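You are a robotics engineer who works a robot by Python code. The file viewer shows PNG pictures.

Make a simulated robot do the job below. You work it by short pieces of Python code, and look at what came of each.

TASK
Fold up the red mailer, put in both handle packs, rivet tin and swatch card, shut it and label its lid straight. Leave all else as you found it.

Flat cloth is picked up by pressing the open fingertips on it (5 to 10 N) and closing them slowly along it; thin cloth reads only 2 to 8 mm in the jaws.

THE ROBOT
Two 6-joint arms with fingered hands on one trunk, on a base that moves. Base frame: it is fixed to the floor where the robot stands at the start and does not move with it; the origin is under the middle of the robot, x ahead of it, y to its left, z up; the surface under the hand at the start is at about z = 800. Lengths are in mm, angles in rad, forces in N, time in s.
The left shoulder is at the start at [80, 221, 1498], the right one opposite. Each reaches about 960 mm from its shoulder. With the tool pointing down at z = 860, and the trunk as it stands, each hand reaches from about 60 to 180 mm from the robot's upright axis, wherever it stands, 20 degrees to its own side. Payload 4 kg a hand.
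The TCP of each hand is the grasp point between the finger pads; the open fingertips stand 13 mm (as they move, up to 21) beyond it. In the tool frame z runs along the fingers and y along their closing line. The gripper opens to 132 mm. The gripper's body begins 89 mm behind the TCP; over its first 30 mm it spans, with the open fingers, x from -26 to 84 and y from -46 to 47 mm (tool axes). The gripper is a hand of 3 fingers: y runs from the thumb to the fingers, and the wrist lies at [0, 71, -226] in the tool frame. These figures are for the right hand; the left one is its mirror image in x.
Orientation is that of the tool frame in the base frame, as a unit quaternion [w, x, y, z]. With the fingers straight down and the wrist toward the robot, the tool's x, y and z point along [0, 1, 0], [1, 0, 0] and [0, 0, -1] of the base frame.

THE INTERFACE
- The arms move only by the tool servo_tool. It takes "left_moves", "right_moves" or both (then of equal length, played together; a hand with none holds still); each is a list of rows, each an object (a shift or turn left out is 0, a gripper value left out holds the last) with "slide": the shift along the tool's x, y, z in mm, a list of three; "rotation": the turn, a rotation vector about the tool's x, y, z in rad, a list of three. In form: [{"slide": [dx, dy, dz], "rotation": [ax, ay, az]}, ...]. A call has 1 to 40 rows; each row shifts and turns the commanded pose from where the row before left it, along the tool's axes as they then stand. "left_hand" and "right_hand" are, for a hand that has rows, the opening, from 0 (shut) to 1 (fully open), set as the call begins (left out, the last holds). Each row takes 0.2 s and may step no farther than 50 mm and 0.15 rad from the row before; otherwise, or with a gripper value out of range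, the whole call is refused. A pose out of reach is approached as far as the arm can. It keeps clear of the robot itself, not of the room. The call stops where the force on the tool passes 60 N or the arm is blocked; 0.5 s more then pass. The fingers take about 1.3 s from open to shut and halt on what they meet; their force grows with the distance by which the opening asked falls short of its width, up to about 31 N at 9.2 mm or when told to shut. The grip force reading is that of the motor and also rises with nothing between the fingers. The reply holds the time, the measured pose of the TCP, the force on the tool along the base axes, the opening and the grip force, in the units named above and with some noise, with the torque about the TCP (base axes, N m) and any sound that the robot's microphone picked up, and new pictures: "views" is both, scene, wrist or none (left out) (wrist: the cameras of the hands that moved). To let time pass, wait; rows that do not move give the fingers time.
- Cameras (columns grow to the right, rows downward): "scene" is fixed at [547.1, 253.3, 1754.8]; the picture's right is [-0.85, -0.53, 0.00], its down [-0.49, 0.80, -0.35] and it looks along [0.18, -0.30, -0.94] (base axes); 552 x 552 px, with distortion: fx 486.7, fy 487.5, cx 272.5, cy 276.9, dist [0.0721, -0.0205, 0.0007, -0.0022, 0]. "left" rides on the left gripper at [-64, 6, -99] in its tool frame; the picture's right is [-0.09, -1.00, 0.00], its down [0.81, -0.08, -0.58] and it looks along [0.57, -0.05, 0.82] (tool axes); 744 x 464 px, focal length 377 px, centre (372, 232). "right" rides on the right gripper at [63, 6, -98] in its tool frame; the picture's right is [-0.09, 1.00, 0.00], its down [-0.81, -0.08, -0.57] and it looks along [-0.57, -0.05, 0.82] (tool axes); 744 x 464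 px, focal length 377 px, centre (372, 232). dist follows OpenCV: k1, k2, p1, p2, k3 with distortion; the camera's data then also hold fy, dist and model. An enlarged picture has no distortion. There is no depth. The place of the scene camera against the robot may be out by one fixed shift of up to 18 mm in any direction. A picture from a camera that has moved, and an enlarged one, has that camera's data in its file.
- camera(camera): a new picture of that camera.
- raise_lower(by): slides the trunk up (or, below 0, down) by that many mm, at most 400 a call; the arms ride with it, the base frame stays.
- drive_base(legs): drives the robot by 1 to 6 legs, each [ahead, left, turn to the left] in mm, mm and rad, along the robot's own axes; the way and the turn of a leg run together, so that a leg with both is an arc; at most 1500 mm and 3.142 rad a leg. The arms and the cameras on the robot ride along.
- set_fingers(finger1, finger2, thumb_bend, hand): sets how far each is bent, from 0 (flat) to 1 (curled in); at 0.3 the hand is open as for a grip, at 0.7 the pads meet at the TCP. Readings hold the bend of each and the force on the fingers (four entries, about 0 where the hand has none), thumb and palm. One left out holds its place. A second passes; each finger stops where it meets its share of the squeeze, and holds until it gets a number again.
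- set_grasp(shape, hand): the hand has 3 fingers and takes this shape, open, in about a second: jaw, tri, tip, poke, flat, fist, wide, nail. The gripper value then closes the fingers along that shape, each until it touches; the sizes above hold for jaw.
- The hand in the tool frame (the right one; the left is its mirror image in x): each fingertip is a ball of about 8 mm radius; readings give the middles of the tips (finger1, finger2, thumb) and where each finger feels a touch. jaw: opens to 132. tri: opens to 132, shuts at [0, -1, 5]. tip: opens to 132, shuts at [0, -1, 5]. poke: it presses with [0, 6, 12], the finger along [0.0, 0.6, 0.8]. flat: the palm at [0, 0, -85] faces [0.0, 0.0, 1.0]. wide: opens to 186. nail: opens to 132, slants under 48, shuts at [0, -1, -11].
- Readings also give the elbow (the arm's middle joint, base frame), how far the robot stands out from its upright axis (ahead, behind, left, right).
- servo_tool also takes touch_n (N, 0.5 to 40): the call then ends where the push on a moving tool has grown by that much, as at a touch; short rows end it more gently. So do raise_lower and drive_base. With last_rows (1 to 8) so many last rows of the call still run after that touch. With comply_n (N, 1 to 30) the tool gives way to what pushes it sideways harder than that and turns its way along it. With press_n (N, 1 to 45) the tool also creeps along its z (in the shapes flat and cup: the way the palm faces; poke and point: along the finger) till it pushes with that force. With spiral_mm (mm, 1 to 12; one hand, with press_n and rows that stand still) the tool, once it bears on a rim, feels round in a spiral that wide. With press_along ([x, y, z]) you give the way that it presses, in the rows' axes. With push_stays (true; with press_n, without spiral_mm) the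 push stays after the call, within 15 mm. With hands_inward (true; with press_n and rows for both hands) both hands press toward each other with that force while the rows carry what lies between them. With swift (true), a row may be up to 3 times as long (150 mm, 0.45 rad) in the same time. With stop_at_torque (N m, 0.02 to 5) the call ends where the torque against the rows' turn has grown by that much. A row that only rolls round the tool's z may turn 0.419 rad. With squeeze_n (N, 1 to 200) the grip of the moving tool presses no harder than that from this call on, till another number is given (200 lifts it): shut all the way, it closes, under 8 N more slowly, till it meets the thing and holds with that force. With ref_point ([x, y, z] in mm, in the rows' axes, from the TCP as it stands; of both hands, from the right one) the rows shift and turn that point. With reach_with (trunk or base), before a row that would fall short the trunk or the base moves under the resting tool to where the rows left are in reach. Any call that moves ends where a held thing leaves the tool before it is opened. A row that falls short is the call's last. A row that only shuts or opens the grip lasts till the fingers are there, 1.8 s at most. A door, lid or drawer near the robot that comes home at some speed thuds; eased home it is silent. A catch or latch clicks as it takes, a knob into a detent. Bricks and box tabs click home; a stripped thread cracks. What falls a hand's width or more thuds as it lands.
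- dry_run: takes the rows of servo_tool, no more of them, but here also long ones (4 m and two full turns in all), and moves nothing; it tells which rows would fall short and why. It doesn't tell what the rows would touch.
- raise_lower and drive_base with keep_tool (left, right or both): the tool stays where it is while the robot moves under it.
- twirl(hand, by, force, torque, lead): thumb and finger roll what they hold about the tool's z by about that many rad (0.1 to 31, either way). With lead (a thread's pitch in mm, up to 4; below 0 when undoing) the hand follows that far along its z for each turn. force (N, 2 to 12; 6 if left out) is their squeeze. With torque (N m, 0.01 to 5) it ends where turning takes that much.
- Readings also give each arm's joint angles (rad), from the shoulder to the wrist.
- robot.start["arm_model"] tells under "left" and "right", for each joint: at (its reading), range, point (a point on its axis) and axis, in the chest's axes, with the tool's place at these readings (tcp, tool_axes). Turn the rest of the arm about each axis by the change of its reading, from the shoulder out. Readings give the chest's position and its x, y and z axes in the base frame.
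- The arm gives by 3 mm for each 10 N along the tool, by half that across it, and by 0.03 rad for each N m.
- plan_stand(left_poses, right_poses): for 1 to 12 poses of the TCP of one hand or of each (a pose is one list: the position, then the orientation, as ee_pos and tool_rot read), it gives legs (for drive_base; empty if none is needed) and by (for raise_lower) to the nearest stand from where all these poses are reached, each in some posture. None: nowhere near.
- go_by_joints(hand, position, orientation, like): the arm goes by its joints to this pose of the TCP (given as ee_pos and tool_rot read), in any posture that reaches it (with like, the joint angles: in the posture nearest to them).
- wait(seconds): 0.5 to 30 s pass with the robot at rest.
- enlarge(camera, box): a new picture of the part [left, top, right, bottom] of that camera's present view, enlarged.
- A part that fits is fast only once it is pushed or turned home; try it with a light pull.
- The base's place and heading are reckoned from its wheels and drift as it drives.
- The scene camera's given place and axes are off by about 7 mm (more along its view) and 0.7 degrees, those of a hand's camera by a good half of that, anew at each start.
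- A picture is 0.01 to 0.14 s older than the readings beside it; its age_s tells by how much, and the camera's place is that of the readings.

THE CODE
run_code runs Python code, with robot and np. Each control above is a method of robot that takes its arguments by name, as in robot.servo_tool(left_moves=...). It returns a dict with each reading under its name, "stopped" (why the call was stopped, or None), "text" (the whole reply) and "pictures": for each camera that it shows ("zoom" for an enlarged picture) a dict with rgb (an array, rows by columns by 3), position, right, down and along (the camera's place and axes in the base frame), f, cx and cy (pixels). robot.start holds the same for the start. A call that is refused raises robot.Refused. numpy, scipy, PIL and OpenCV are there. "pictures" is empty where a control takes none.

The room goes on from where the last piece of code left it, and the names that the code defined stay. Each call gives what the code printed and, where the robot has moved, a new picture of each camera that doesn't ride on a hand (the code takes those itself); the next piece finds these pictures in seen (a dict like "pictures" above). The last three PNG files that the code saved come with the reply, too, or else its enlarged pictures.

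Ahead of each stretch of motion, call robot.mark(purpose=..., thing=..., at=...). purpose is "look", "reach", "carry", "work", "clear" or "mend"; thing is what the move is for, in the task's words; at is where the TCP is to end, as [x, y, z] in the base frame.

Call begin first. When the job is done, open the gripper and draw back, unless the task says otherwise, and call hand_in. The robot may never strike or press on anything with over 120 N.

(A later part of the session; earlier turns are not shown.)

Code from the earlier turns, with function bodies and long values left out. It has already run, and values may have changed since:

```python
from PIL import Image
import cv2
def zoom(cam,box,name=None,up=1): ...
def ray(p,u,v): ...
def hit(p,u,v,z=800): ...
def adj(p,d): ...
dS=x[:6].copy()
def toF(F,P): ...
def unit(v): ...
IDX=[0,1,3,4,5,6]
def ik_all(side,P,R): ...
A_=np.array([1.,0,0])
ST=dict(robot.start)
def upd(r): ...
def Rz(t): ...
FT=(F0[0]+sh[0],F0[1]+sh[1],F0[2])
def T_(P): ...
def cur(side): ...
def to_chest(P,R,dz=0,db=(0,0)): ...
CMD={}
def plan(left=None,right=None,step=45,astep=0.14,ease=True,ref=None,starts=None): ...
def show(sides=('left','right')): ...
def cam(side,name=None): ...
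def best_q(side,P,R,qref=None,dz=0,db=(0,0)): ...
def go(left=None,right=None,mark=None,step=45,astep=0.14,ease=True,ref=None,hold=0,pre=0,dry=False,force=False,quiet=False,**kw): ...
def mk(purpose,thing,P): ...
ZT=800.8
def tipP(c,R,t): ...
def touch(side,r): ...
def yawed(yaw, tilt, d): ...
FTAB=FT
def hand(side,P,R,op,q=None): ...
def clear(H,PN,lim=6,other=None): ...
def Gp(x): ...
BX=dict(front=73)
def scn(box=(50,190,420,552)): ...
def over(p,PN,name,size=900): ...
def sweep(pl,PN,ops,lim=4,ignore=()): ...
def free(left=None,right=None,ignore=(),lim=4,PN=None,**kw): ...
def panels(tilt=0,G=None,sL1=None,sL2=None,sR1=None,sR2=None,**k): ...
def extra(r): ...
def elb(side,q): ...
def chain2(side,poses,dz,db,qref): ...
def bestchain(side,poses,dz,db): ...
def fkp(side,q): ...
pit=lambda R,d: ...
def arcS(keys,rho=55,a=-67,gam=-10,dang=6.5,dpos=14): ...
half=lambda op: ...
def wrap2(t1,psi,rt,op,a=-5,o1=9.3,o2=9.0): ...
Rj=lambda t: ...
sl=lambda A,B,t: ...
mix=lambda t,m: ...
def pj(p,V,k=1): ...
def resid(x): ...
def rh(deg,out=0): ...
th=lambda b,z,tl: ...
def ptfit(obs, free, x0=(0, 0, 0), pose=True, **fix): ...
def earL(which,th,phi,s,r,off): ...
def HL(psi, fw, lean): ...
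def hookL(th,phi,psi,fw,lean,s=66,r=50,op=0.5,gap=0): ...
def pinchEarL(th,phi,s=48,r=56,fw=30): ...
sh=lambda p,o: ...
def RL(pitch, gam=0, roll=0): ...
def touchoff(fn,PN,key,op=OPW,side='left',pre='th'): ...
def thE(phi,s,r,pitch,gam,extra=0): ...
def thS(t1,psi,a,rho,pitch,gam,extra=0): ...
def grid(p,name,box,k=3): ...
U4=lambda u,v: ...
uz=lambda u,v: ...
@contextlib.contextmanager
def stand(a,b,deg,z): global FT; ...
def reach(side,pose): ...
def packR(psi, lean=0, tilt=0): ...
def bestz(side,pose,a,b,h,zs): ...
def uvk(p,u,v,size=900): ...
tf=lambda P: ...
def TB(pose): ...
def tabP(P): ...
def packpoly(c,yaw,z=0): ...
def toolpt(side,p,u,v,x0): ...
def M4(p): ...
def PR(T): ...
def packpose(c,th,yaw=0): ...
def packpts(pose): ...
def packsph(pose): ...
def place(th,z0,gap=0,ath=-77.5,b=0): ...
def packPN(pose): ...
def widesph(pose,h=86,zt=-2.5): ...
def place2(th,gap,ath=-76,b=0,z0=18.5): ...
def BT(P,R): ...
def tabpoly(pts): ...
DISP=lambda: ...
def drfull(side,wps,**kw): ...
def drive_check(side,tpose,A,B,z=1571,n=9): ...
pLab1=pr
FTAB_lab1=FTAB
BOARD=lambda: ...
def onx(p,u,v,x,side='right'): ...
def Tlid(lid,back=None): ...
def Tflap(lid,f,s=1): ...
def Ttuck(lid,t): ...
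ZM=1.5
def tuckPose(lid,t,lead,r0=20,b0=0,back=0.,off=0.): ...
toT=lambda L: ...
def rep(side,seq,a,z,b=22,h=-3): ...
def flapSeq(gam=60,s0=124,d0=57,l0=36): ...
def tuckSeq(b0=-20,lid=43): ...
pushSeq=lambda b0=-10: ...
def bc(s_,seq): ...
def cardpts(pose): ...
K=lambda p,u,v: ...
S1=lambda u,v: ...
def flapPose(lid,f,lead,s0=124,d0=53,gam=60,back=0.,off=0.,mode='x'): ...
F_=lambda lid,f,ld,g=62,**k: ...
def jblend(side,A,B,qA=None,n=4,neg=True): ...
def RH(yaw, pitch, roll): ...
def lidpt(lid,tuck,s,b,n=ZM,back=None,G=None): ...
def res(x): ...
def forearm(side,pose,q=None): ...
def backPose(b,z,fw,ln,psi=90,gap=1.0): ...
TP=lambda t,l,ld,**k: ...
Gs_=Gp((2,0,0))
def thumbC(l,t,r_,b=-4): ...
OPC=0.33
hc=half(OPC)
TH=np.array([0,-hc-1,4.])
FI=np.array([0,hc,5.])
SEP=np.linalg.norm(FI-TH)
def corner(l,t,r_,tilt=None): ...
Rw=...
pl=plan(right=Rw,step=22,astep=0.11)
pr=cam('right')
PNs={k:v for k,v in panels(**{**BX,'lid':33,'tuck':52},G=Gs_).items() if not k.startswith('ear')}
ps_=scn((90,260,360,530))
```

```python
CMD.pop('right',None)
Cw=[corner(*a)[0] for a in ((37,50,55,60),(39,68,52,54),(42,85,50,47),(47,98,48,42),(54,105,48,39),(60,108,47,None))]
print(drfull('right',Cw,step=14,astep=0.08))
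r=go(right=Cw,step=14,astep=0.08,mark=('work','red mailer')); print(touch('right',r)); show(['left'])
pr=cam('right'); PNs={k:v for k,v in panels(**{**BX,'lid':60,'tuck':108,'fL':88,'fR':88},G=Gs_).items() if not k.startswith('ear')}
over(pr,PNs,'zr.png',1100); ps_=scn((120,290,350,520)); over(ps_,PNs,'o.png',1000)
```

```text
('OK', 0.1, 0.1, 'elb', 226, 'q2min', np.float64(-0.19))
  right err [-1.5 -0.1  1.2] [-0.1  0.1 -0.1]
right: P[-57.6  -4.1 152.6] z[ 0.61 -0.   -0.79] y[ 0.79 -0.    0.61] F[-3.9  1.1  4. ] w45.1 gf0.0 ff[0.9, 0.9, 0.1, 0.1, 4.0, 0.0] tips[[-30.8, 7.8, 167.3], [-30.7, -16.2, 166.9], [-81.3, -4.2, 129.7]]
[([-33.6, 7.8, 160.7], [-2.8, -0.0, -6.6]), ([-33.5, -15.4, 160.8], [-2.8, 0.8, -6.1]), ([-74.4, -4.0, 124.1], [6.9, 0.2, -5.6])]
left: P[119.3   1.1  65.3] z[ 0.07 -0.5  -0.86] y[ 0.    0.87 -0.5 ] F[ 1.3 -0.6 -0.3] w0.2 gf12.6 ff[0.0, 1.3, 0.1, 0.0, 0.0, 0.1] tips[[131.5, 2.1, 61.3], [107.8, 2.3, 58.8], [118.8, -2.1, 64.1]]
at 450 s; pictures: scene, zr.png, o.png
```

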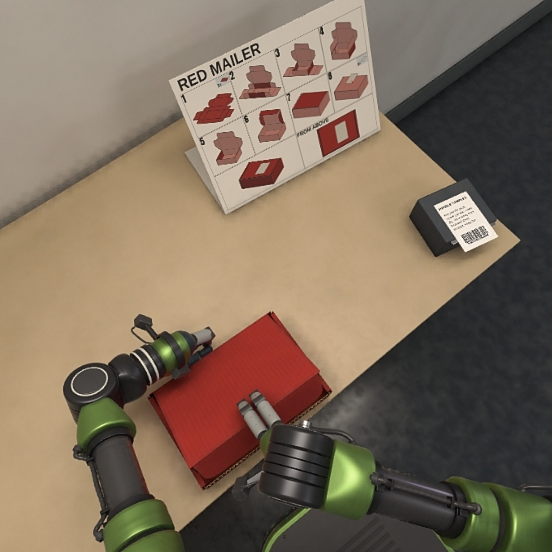

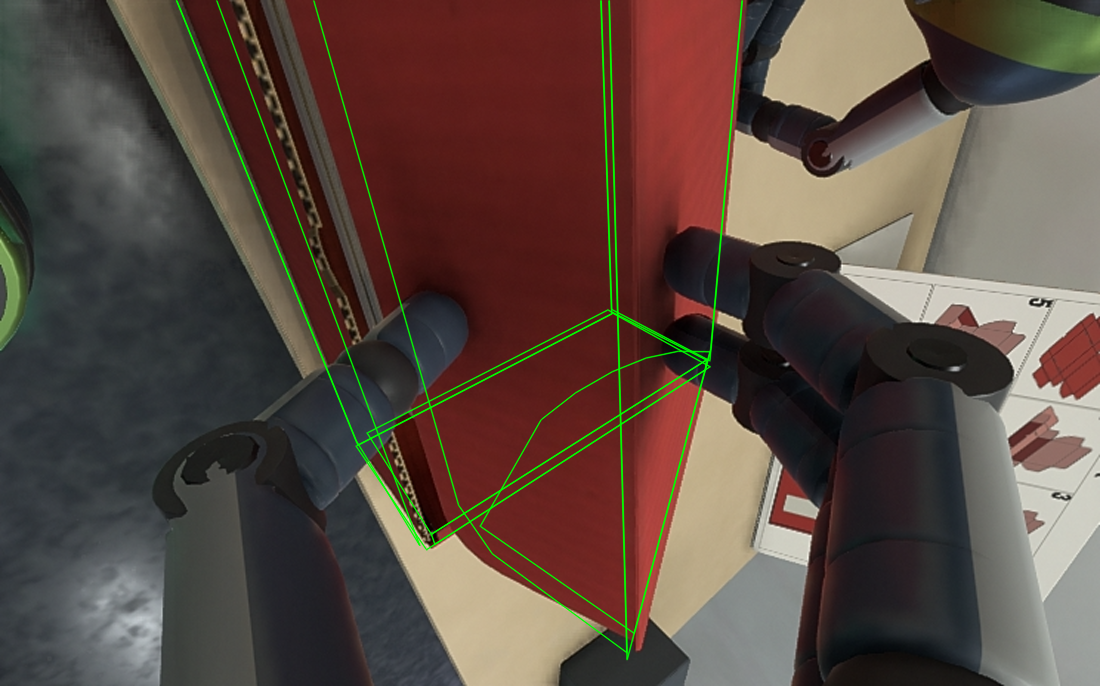

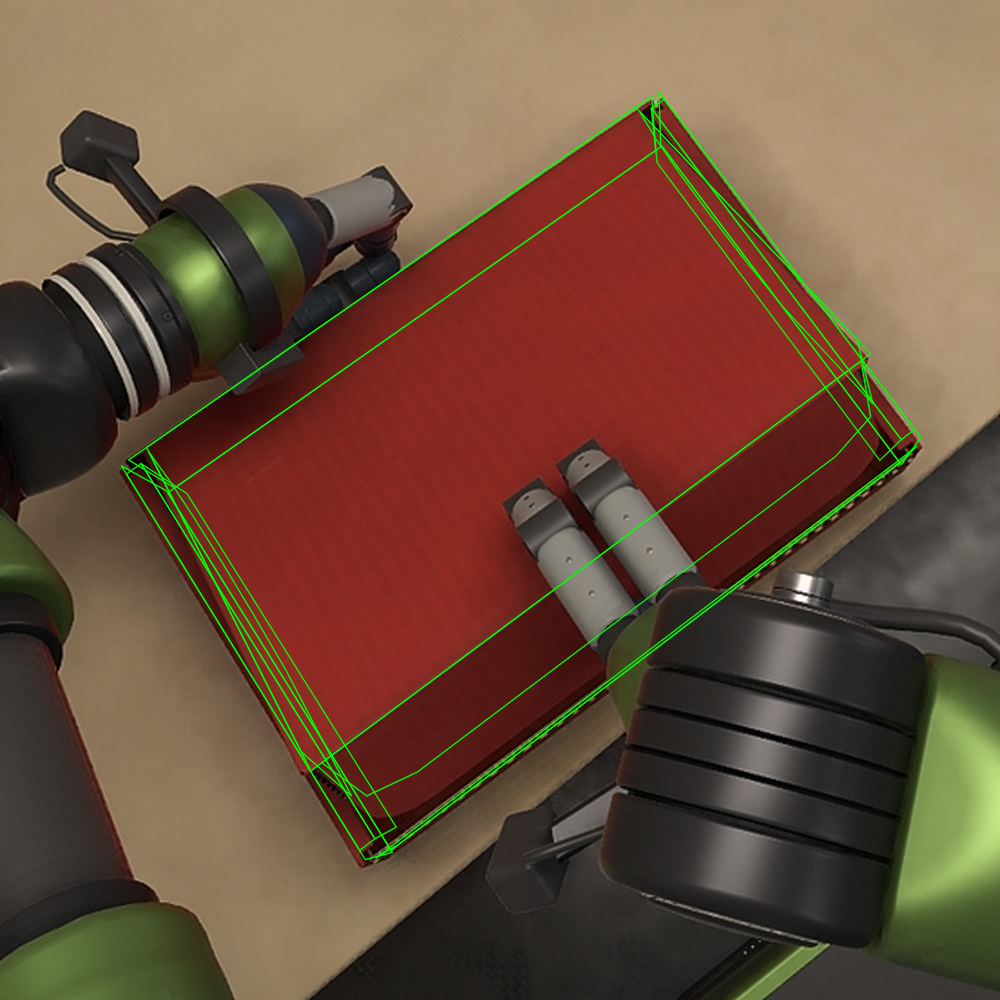

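```python
def lineab(obs):
    # a line parallel to b: returns (a,z) from rays of two cameras
    A=[];y=[]
    for p,u,v in obs:
        o,d=ray(p,u,v); o=T_(o); d=Rz(-FT[2])@d; n=unit(np.array([d[2],0,-d[0]])); A.append([n[0],n[2]]); y.append(n@o)
    x=np.linalg.lstsq(np.array(A),np.array(y),rcond=None)[0]; return x.round(1),(np.array(A)@x-y).round(1)
zs=adj(zoom('scene',[190,440,260,500]),dS); Image.fromarray(zs['rgb']).resize((1000,1000),Image.LANCZOS).save('z1.png')
zs2=adj(zoom('scene',[285,365,345,425]),dS); Image.fromarray(zs2['rgb']).resize((1000,1000),Image.LANCZOS).save('z2.png')
Kr=lambda u,v: uvk(pr,u,v,1100); S1=lambda u,v: uvk(ps_,u,v,1000)
print('tip',lineab([Kr(283,0),Kr(375,290),Kr(440,500),S1(440,800),S1(850,485)]))
print('wall',lineab([Kr(240,0),Kr(300,190),Kr(425,535),S1(400,850),S1(905,468)]))
print('crease',lineab([Kr(634,0),Kr(637,640),S1(320,765),S1(860,368)]))
Image.fromarray(cv2.resize(pr['rgb'],None,fx=1100/744,fy=1100/744,interpolation=cv2.INTER_CUBIC)).save('zr.png')
```

```text
tip (array([-90.5, 133. ]), array([-0.1,  0.1, -0.1, -0.5,  0.5]))
wall (array([-96.8, 129.9]), array([ 0.6, -0.5, -0.2,  0.4, -0.4]))
crease (array([-60.8, 180.2]), array([ 0. , -0. ,  0.8, -0.8]))
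at 453 s; pictures: z1.png, z2.png, zr.png
```

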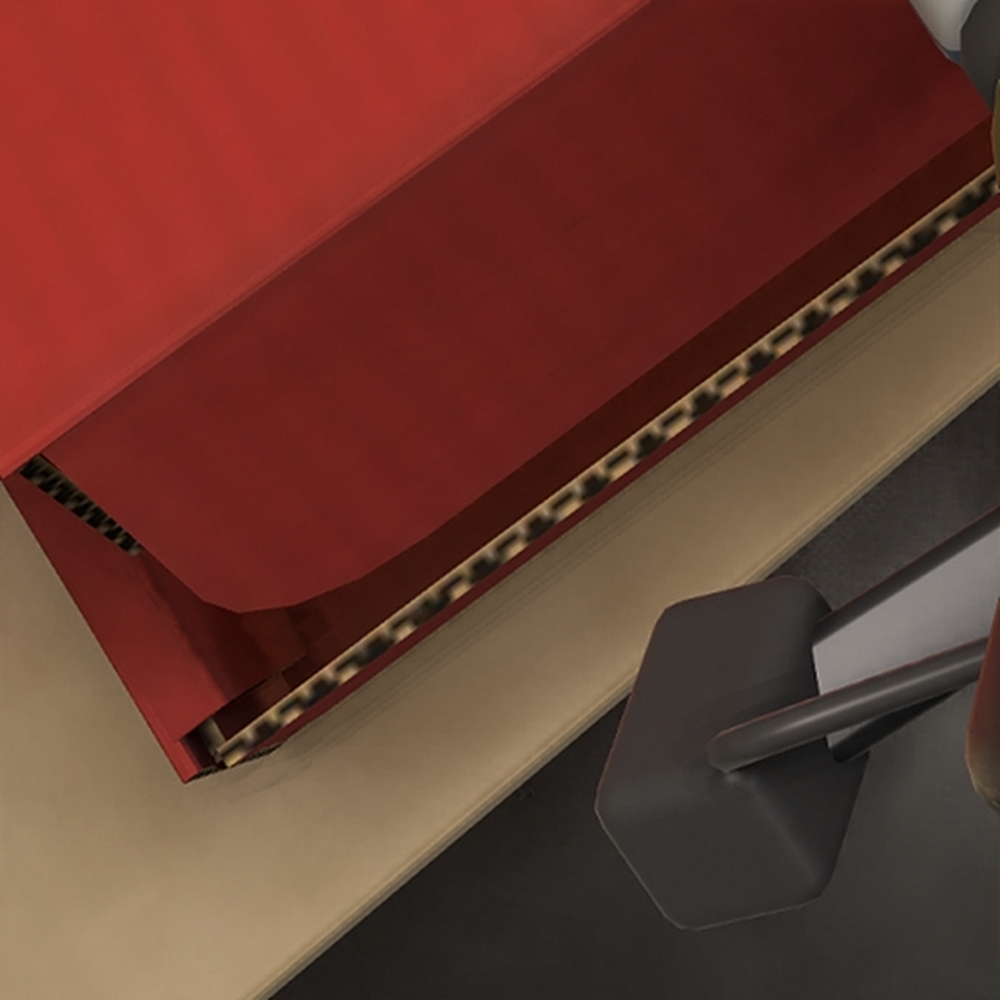

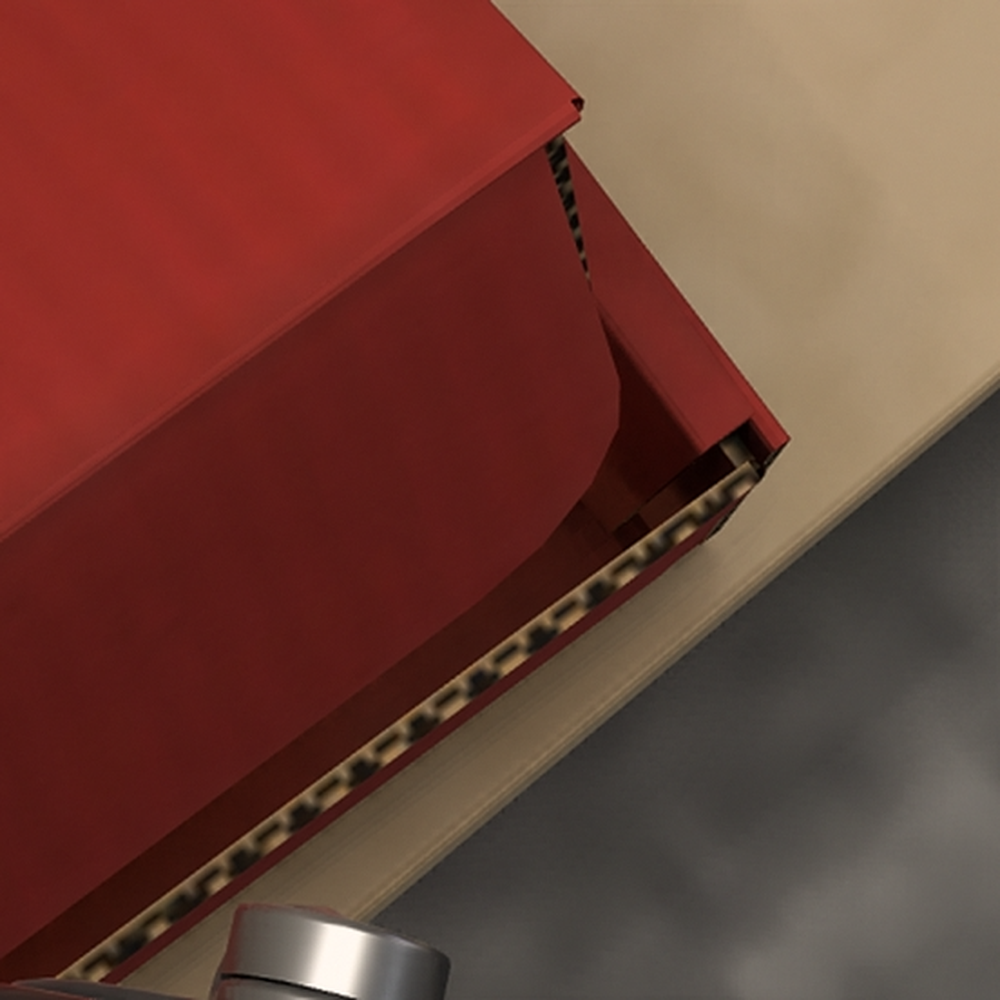

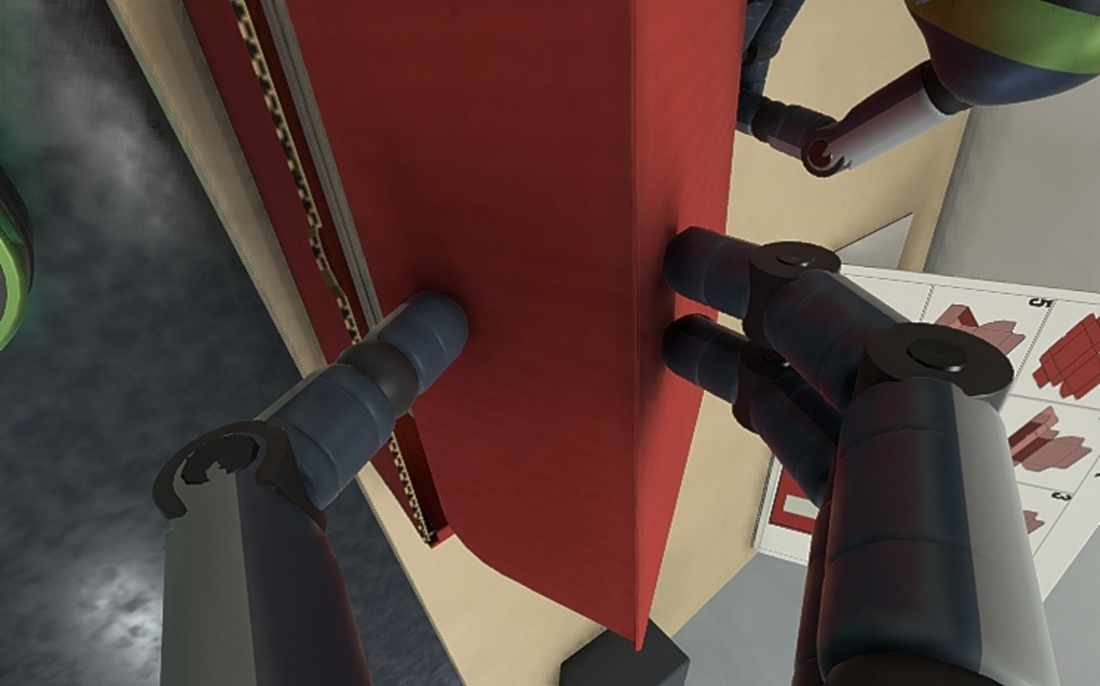

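```python
Cw=[corner(*a)[0] for a in ((63,110,46,None),(67,110,45,None),(72,108,42,None))]
r=go(right=Cw,step=6,astep=0.05,ease=False,touch_n=6,mark=('work','red mailer')); print(touch('right',r)); show(['left'])
pr=cam('right','r0.png'); zs=adj(zoom('scene',[190,440,260,500],'z1.png'),dS)
```

```text
right err [-2.7 -0.1  1.1] [-0.1  0.3 -0.1]
right: P[-65.6  -4.1 121.6] z[ 0.64 -0.   -0.77] y[ 0.77 -0.    0.64] F[-4.2  0.2  2.8] w43.3 gf1.2 ff[1.2, 1.4, 0.0, 0.0, 3.4, 0.1] tips[[-39.6, 8.0, 136.6], [-39.9, -16.5, 136.9], [-86.4, -4.8, 99.1]]
[([-42.8, 8.7, 128.6], [-3.2, 0.7, -7.9]), ([-43.1, -15.3, 130.9], [-3.3, 1.2, -5.9]), ([-79.6, -3.8, 96.3], [6.8, 1.0, -2.8])]
left: P[119.4   1.1  65.3] z[ 0.07 -0.5  -0.86] y[ 0.01  0.87 -0.5 ] F[ 1.8 -0.5  0.1] w0.2 gf13.0 ff[0.0, 1.6, 0.0, 0.0, 0.1, 0.0] tips[[131.7, 2.0, 61.3], [107.9, 2.3, 58.8], [119.0, -2.1, 64.1]]
at 457 s; pictures: scene, r0.png, z1.png
```

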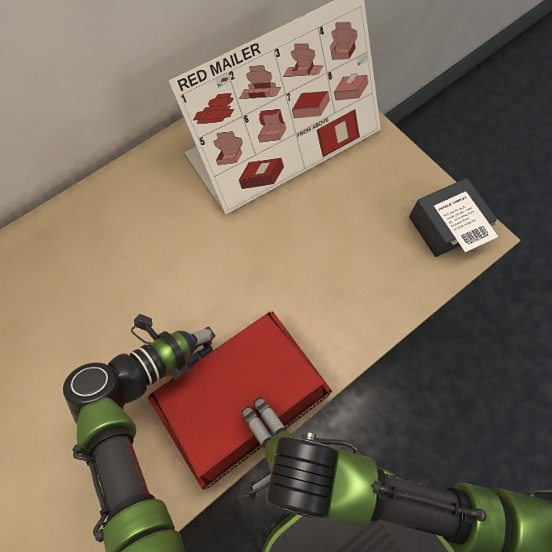

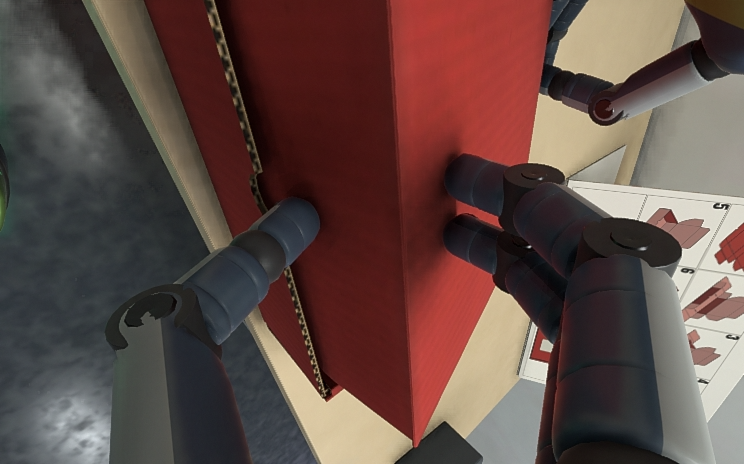

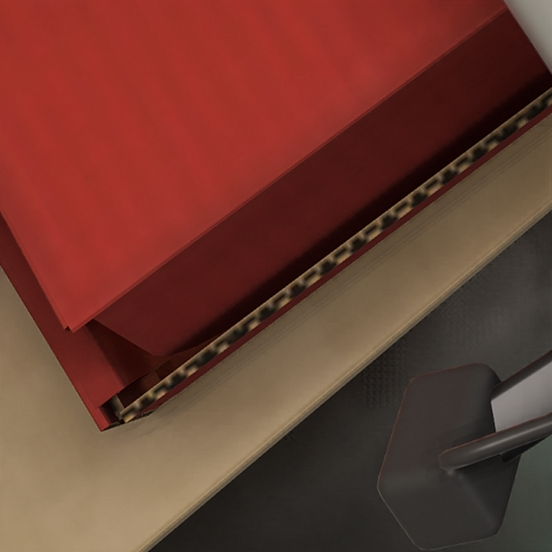

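```python
h5=half(0.5); F5=np.array([0,h5,4.5])
def lidpress(l,tilt,F=F5,u=35): return tipP(lidpt(l,0,178-u,-4,ZM-9.3,G=Gs_),yawed(0,tilt,A_),F)
Pw=[lidpress(73.5,33,(F5+FI)/2),lidpress(77,27),lidpress(84,25),lidpress(93.2,25)]
print(drfull('right',Pw,step=7,astep=0.06)); pl=plan(right=Pw,step=7,astep=0.06)
print([{k:v for k,v in clear(hand('right',*p,0.5),panels(**BX,G=Gs_),8).items() if 'front' in k or 'table' in k} for p in pl['right'][1]])
r=go(right=Pw,step=7,astep=0.06,right_hand=0.5,touch_n=9,mark=('work','red mailer')); print(touch('right',r)); show(['left'])
pr=cam('right','r0.png'); zs=adj(zoom('scene',[130,290,350,510],'z1.png'),dS)
```

```text
('OK', 0.1, 0.09, 'elb', 225, 'q2min', np.float64(-0.08))
[{'thD-front': 6.5, 'thT-front': 2.1}, {'thT-front': 5.6}, {}, {}, {}, {}, {}, {}, {}, {}, {}]
  right err [-1.3  1.   3.6] [-0.  -0.4  0. ]
right: P[-90.   -3.   74.9] z[ 0.43 -0.   -0.9 ] y[0.9  0.   0.43] F[-2.7 -0.2  6.9] w65.1 gf0.1 ff[4.5, 2.1, 0.0, 0.0, 0.0, 0.0] tips[[-51.7, 8.7, 87.5], [-51.6, -15.5, 87.9], [-125.8, -3.1, 53.1]]
[([-46.8, 7.3, 79.9], [4.9, -1.4, -7.7]), ([-46.6, -15.3, 80.3], [5.0, 0.2, -7.6]), None]
left: P[119.1   1.   65.3] z[ 0.07 -0.5  -0.86] y[ 0.    0.87 -0.5 ] F[1.4 0.2 0.8] w0.2 gf12.8 ff[0.0, 1.0, 0.0, 0.0, 0.0, 0.1] tips[[131.4, 2.0, 61.3], [107.7, 2.1, 58.8], [118.7, -2.3, 64.1]]
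at 463 s; pictures: scene, r0.png, z1.png
```

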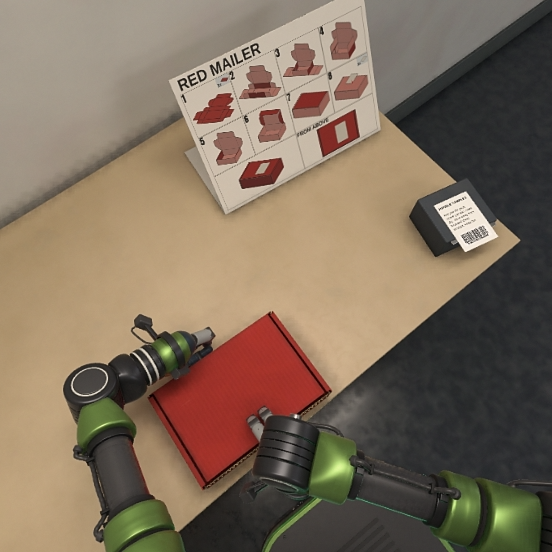

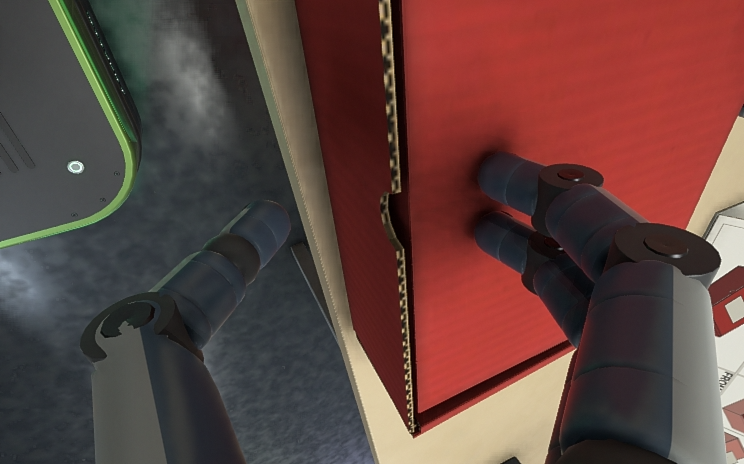

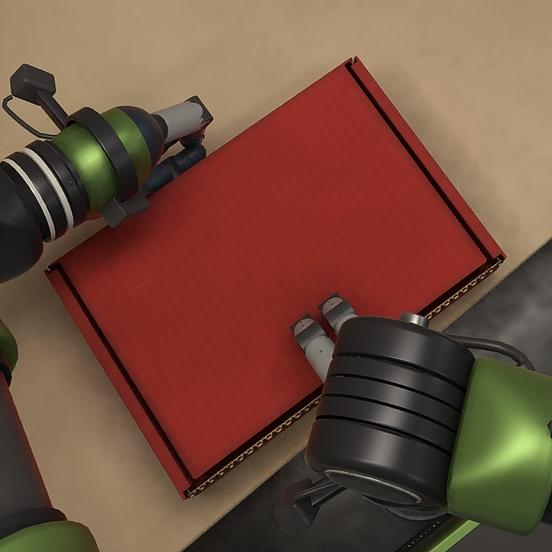

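```python
zs=adj(zoom('scene',[400,170,520,270]),dS); Image.fromarray(zs['rgb']).resize((1104,1104),Image.LANCZOS).save('z1.png')
Image.fromarray(cv2.resize(pLab1['rgb'],None,fx=2,fy=2,interpolation=cv2.INTER_CUBIC)).save('z2.png')
```

```text
at 465 s; pictures: z1.png, z2.png
```

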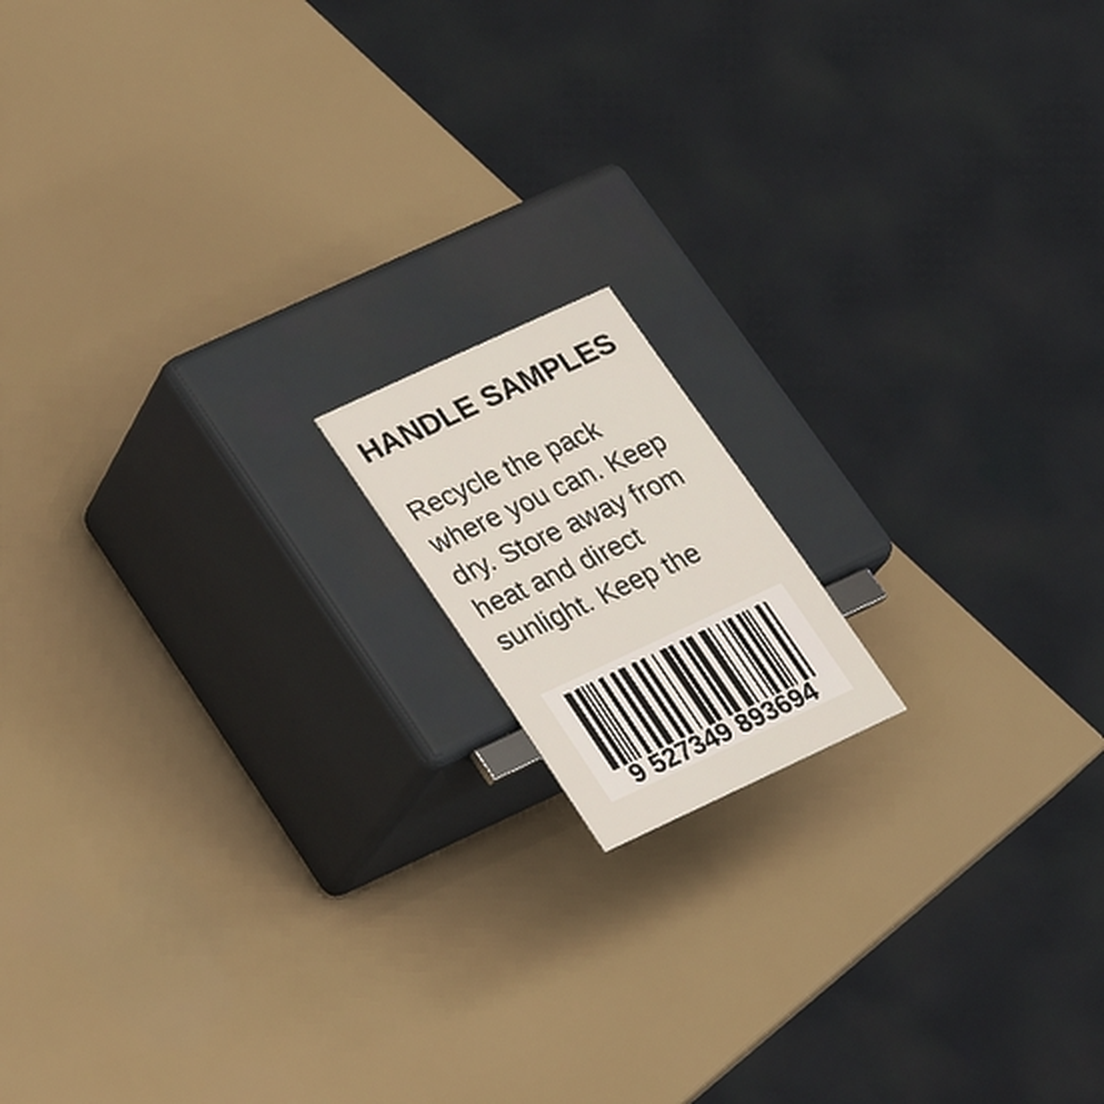

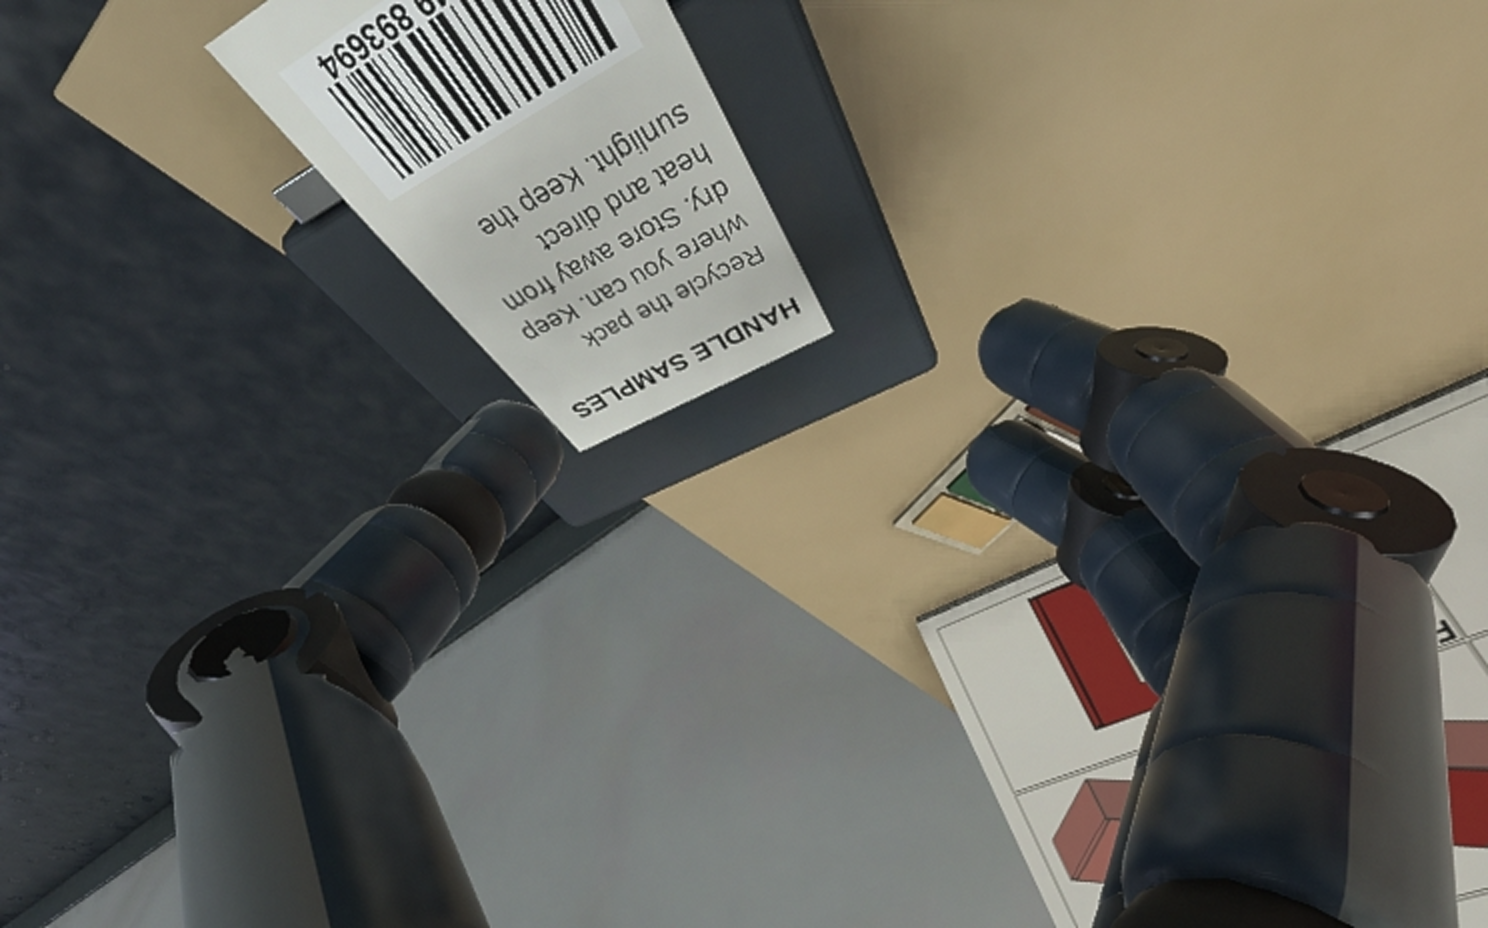

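```python
Z=lambda u,v: uvk(zs,u,v,1104)
LC={'farL':(314,418),'farR':(609,287),'nearR':(907,709),'nearL':(606,852),'plateL':(492,780),'plateR':(886,596)}
LP={k:tf(hit(*Z(*v),ZT+75.5)) for k,v in LC.items()}; print(LP)
for k,uv in (('farL',(833,332)),('farR',(581,451)),('nearR',(205,46))):
    print(k,[toF(FTAB_lab1,hit(*uvk(pLab1,*uv,1488),ZT+h)).round(1) for h in (73,75.5)])
uL=unit(LP['farL']+LP['farR']-LP['nearL']-LP['nearR']); LYAW=np.degrees(np.arctan2(uL[1],uL[0])); nearM=(LP['nearL']+LP['nearR'])/2
print('yaw',LYAW,'len',np.linalg.norm(LP['farL']-LP['nearL']),np.linalg.norm(LP['farR']-LP['nearR']),'wid',np.linalg.norm(LP['farL']-LP['farR']),np.linalg.norm(LP['nearL']-LP['nearR']),'overhang',((LP['plateL']+LP['plateR'])/2-nearM)@uL,nearM)
def labG(back=0,up=0,pitch=0,inn=12): return TB(tipP(nearM+uL*(inn-back)+[0,0,up],RH(LYAW,pitch,0),(0,-0.5,4.5)))
for nm,p in (('pre',labG(70,8,3)),('grip',labG()),('pull',labG(60,25,-5)),('pull2',labG(100,30,0)),('mid',(np.array([-70,-280,160.]),RH(-5,20,0))),('place',(np.array([-50,-22,104.]),RH(0,30,0))),('place20',(np.array([-50,-22,112.]),RH(0,20,0)))):
    print(nm,p[0].round(0),[(q[IDX].round(1).tolist(),int(np.hypot(*elb('right',q)[:2]))) for q in ik_all('right',*to_chest(*p)) if q[5]<0])
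```

```text
{'farL': array([ -68.6, -540.6,   75.5]), 'farR': array([ -86.3, -615.2,   75.5]), 'nearR': array([-198.1, -588.3,   75.5]), 'nearL': array([-181. , -513.7,   75.5]), 'plateL': array([-154.2, -507.2,   75.5]), 'plateR': array([-176.9, -605.2,   75.5])}
farL [array([ -65. , -531.9,   73. ]), array([ -66.7, -531.3,   75.5])]
farR [array([ -82.1, -606. ,   73. ]), array([ -83.5, -604.2,   75.5])]
nearR [array([-193.4, -579.3,   73. ]), array([-193.1, -577.9,   75.5])]
yaw -13.493800159587606 len 115.57408879156262 114.99065179396108 wid 76.67105059929727 76.53476334320233 overhang 24.550852958740244 [-189.55 -551.     75.5 ]
pre [-102. -540.   84.] [([1.2, -0.2, 1.4, 0.9, -0.9, -1.5], 211)]
grip [ -33. -553.   76.] [([1.0, -0.0, 1.2, 1.0, -0.8, -1.5], 261)]
pull [ -92. -542.  101.] [([1.2, -0.1, 1.3, 1.1, -0.9, -1.6], 219)]
pull2 [-132. -535.  106.] [([1.3, -0.2, 1.4, 0.9, -1.0, -1.6], 191)]
mid [ -70. -280.  160.] [([0.2, -0.6, 2.1, 0.1, -1.0, -0.1], 208)]
place [-50. -22. 104.] [([-0.8, -0.2, 1.8, -0.3, -1.3, 0.8], 256)]
place20 [-50. -22. 112.] [([-0.9, -0.3, 1.7, -0.4, -1.1, 1.0], 268)]
at 465 s; pictures: none, as the robot has not moved
```

```python
CMD.clear(); P0,R0=cur('right'); PL,RLc=cur('left')
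BX.update(lid=91,tuck=90,fL=88,fR=88)
pre=labG(62,6,4)
Rw=[(P0+[-2,0,22],R0),(np.array([-100,-70,135.]),RH(0,48,0)),(np.array([-85,-260,140.]),RH(-4,25,0)),(np.array([-98,-450,105.]),RH(-9,9,0)),pre]
lh=(np.array([60,175,150.]),HL(90,14,18))
Lw=[(PL+[9,6,6],RLc),(np.array([122,80,125.]),sl(RLc,lh[1],0.4)),lh]
print(drfull('right',Rw),drfull('left',Lw))
pl=plan(left=Lw,right=Rw); PN={**panels(**BX,G=Gs_),**DISP()}
print(len(pl['left'][1]),sweep(pl,PN,{'left':0,'right':0.4},lim=12))
```

```text
("right hand would fall short: row 9, 10, 11, 12, 13, 14, 15 (row 9: the arm would meet the robot's body; short ", 0.2, 0.1, 'elb', 114, 'q2min', np.float64(-0.59)) ('OK', 0.1, 0.37, 'elb', 294, 'q2min', np.float64(0.15))
15 {'l:f2M-back': (5.7, 1), 'l:f2D-back': (9.3, 1), 'l:f2M-lid': (5.7, 1), 'l:f2D-lid': (10.8, 2)}
at 467 s; pictures: scene
```

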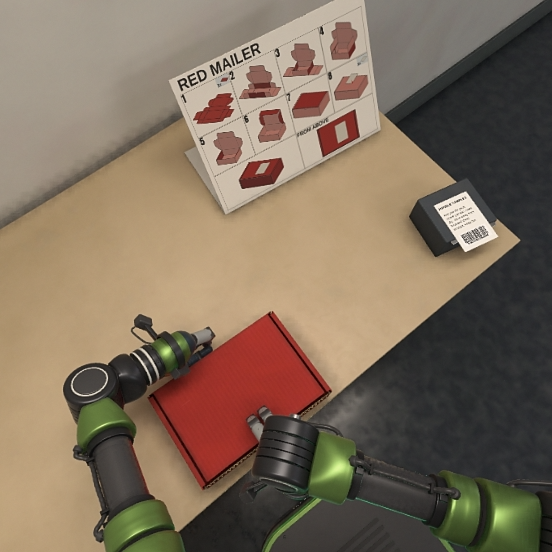

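```python
def lTack(a=44,b=-22,z=92,fw=15,ln=15): return tipP((a,b,z),HL(90,fw,ln),(0,74,5))
goP=[(np.array([-95,-200,135.]),RH(-3,30,0)),(np.array([-85,-330,115.]),RH(-6,16,0)),(np.array([-92,-460,92.]),RH(-9,7,0)),pre,labG()]
backP=[labG(),labG(45,25,-3),(np.array([-95,-430,125.]),RH(-8,2,0)),(np.array([-80,-280,145.]),RH(-4,8,0)),(np.array([-55,-100,160.]),RH(0,16,0)),(np.array([-50,-22,150.]),RH(0,22,0)),(np.array([-50,-22,104.]),RH(0,28,0))]
G1,G2,G3=toT(goP),toT(backP),toT([lh,lTack(z=150),lTack(),lTack(a=-40)])
for a in (-690,-715,-740):
  for b in (19,-30):
    for z in (1498,1460):
        with stand(a,b,-2.3,z): print(a,b,z,[[x[:3]+(x[3][2],x[4][2]) for x in bestchain(s_,S,0,(0,0)) if x[3][4]<0] for s_,S in (('right',G1),('right',G2),('left',G3))])
```

```text
-690 19 1498 [[(0.58, 0.13, 172, 2.0, 1.0)], [(0.67, 0.16, 159, 1.0, 1.6)], [(0.44, 0.1, 241, 1.3, 1.5)]]
-690 19 1460 [[(0.47, 0.12, 166, 2.1, 1.2)], [(0.55, 0.15, 153, 1.2, 1.8)], [(0.38, 0.09, 241, 1.4, 1.6)]]
-690 -30 1498 [[(0.6, 0.15, 168, 2.0, 1.1)], [(0.68, 0.2, 158, 1.1, 1.6)], [(0.37, 0.09, 243, 1.2, 1.5)]]
-690 -30 1460 [[(0.49, 0.14, 161, 2.1, 1.3)], [(0.57, 0.17, 152, 1.3, 1.7)], [(0.31, 0.09, 243, 1.3, 1.6)]]
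-715 19 1498 [[(0.63, 0.12, 187, 1.9, 0.9)], [(0.72, 0.15, 174, 0.9, 1.6)], [(0.47, 0.11, 251, 1.1, 1.4)]]
-715 19 1460 [[(0.52, 0.11, 181, 2.0, 1.2)], [(0.6, 0.13, 168, 1.2, 1.7)], [(0.41, 0.1, 250, 1.3, 1.5)]]
-715 -30 1498 [[(0.65, 0.14, 183, 1.9, 1.1)], [(0.74, 0.17, 173, 1.1, 1.5)], [(0.4, 0.11, 253, 1.1, 1.5)]]
-715 -30 1460 [[(0.54, 0.13, 176, 2.0, 1.3)], [(0.62, 0.15, 167, 1.3, 1.6)], [(0.34, 0.1, 253, 1.2, 1.6)]]
-740 19 1498 [[(0.69, 0.12, 200, 1.9, 0.9)], [(0.77, 0.13, 189, 0.9, 1.5)], [(0.5, 0.13, 263, 1.0, 1.3)]]
-740 19 1460 [[(0.58, 0.11, 196, 2.0, 1.1)], [(0.65, 0.12, 183, 1.1, 1.6)], [(0.44, 0.12, 262, 1.1, 1.4)]]
-740 -30 1498 [[(0.7, 0.14, 197, 1.9, 1.0)], [(0.76, 0.15, 187, 1.0, 1.4)], [(0.44, 0.12, 265, 0.9, 1.4)]]
-740 -30 1460 [[(0.59, 0.12, 191, 2.0, 1.2)], [(0.65, 0.13, 181, 1.2, 1.5)], [(0.37, 0.11, 264, 1.1, 1.5)]]
at 467 s; pictures: none, as the robot has not moved
```

```python
Rw=[(P0+[-2,0,22],R0),(np.array([-98,-60,130.]),RH(0,50,0)),(np.array([-95,-190,135.]),RH(-3,34,0))]
print(drfull('right',Rw))
r=free(left=Lw,right=Rw,PN=PN,lim=1,right_hand=0.3,mark=('clear','red mailer','right'))
ps_=scn((130,290,350,510)); Image.fromarray(ps_['rgb']).resize((1000,1000),Image.LANCZOS).save('z1.png'); pr=cam('right','r0.png'); pl_=cam('left','l0.png')
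```

```text
('OK', 0.1, 0.1, 'elb', 225, 'q2min', np.float64(-0.54))
  left err [-0.3  1.5  0.2] [-0.1  0.1  0.2]
  right err [ 1.7 -1.1 -1.9] [-0.1  0.6  0.1]
left: P[ 59.7 176.5 150.2] z[ 0.24 -0.3  -0.92] y[-0.    0.95 -0.31] F[-0.7 -0.1 -0.4] w0.2 gf13.1 ff[0.0, 0.0, 0.1, 0.1, 0.0, 0.0] tips[[72.3, 179.0, 148.5], [49.3, 178.3, 142.3], [59.8, 173.5, 148.3]]
right: P[ -93.3 -191.1  133.1] z[ 0.82 -0.04 -0.57] y[ 0.57 -0.03  0.82] F[ 0.3  0.2 -1.5] w39.3 gf0.1 ff[0.1, 0.1, 0.0, 0.1, 0.0, 0.1] tips[[-72.5, -179.9, 152.7], [-74.5, -203.7, 152.6], [-106.4, -190.2, 106.6]]
at 473 s; pictures: scene, z1.png, r0.png, l0.png
```

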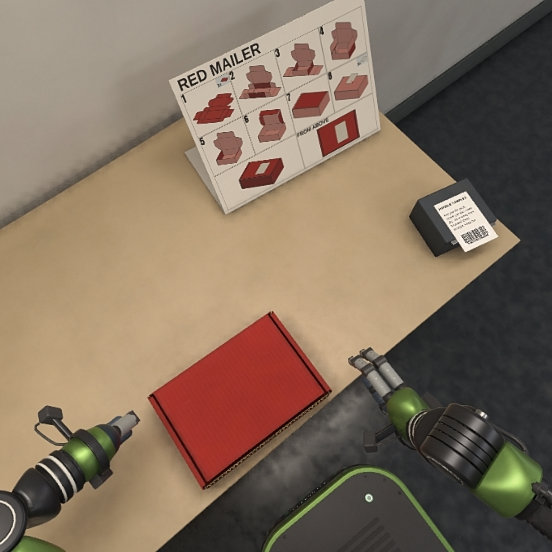

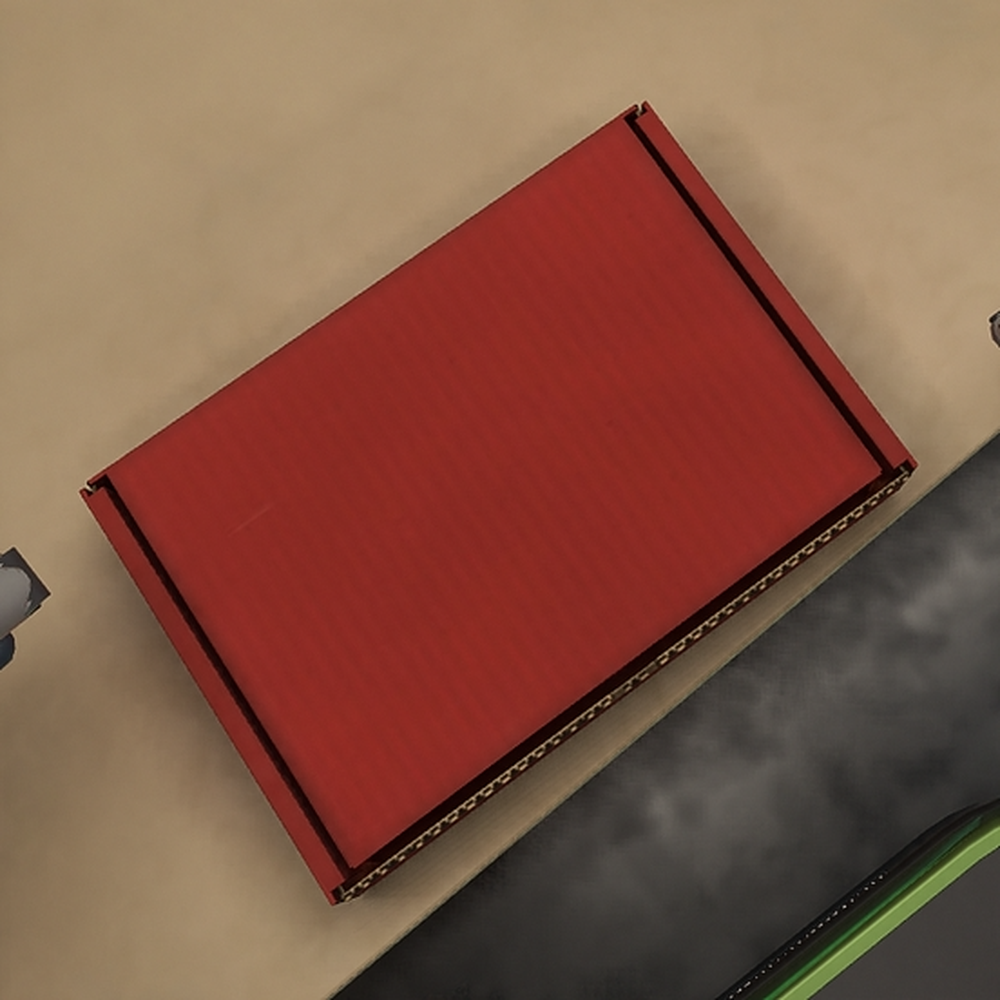

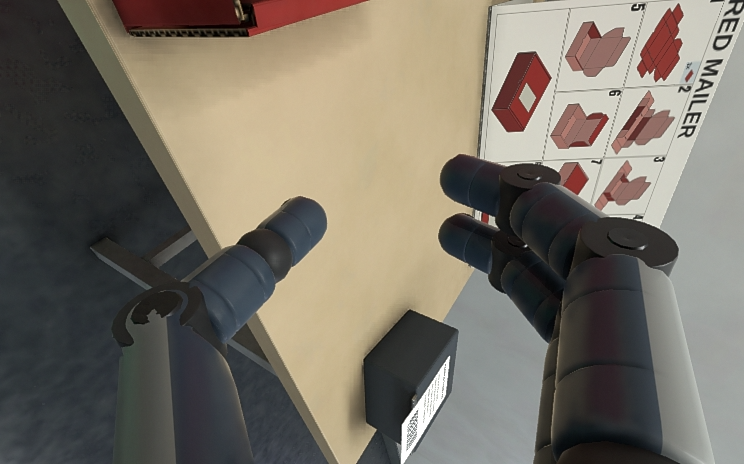

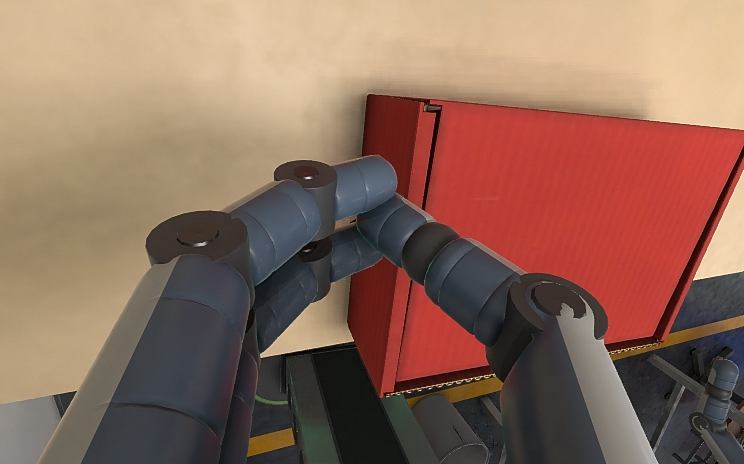

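```python
mk('reach','label',pre[0])
r=upd(robot.drive_base(legs=[[-120,0,0]],keep_tool='both')); CMD.clear(); extra(r); show()
print(tf(np.r_[ST['robot x, y, heading'][:2],ZT]),np.degrees(ST['robot x, y, heading'][2]-FTAB[2]),ST['chest position'])
pre=labG(48,2,0)
Rw=[(np.array([-85,-330,115.]),RH(-6,16,0)),(np.array([-86,-465,90.]),RH(-9,5,0)),pre]
print(drfull('right',Rw))
r=free(right=Rw,PN=PN,lim=15,right_hand=0.25,mark=('reach','label'))
pr=cam('right','r0.png'); pl_=cam('left','l0.png')
```

```text
left: P[ 62.2 177.3 149.5] z[ 0.24 -0.3  -0.92] y[-0.    0.95 -0.31] F[0.1 0.1 0.2] w0.2 gf12.9 ff[0.1, 0.0, 0.1, 0.0, 0.0, 0.0] tips[[74.7, 179.9, 147.8], [51.7, 179.1, 141.6], [62.2, 174.4, 147.7]]
right: P[ -90.  -191.6  132.8] z[ 0.82 -0.04 -0.57] y[ 0.57 -0.03  0.82] F[-0.4  1.2  0.1] w39.3 gf0.1 ff[0.0, 0.0, 0.0, 0.0, 0.0, 0.1] tips[[-69.3, -180.3, 152.4], [-71.2, -204.0, 152.3], [-103.1, -190.7, 106.3]]
[-736.5   14.6    0. ] -2.58748426817831 [104.3, 411.4, 1498.7]
('OK', 0.2, 0.69, 'elb', 197, 'q2min', np.float64(-0.29))
  right err [-3.3 -0.7  0.9] [-0.1  0.1  0. ]
right: P[ -83.9 -545.    78.9] z[ 0.98 -0.19 -0.  ] y[0. 0. 1.] F[-0.9 -0.8  0.8] w33.4 gf0.1 ff[0.1, 0.0, 0.0, 0.0, 0.1, 0.0] tips[[-76.8, -534.1, 102.4], [-80.2, -557.7, 103.6], [-79.8, -545.6, 54.3]]
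at 480 s; pictures: scene, r0.png, l0.png
```

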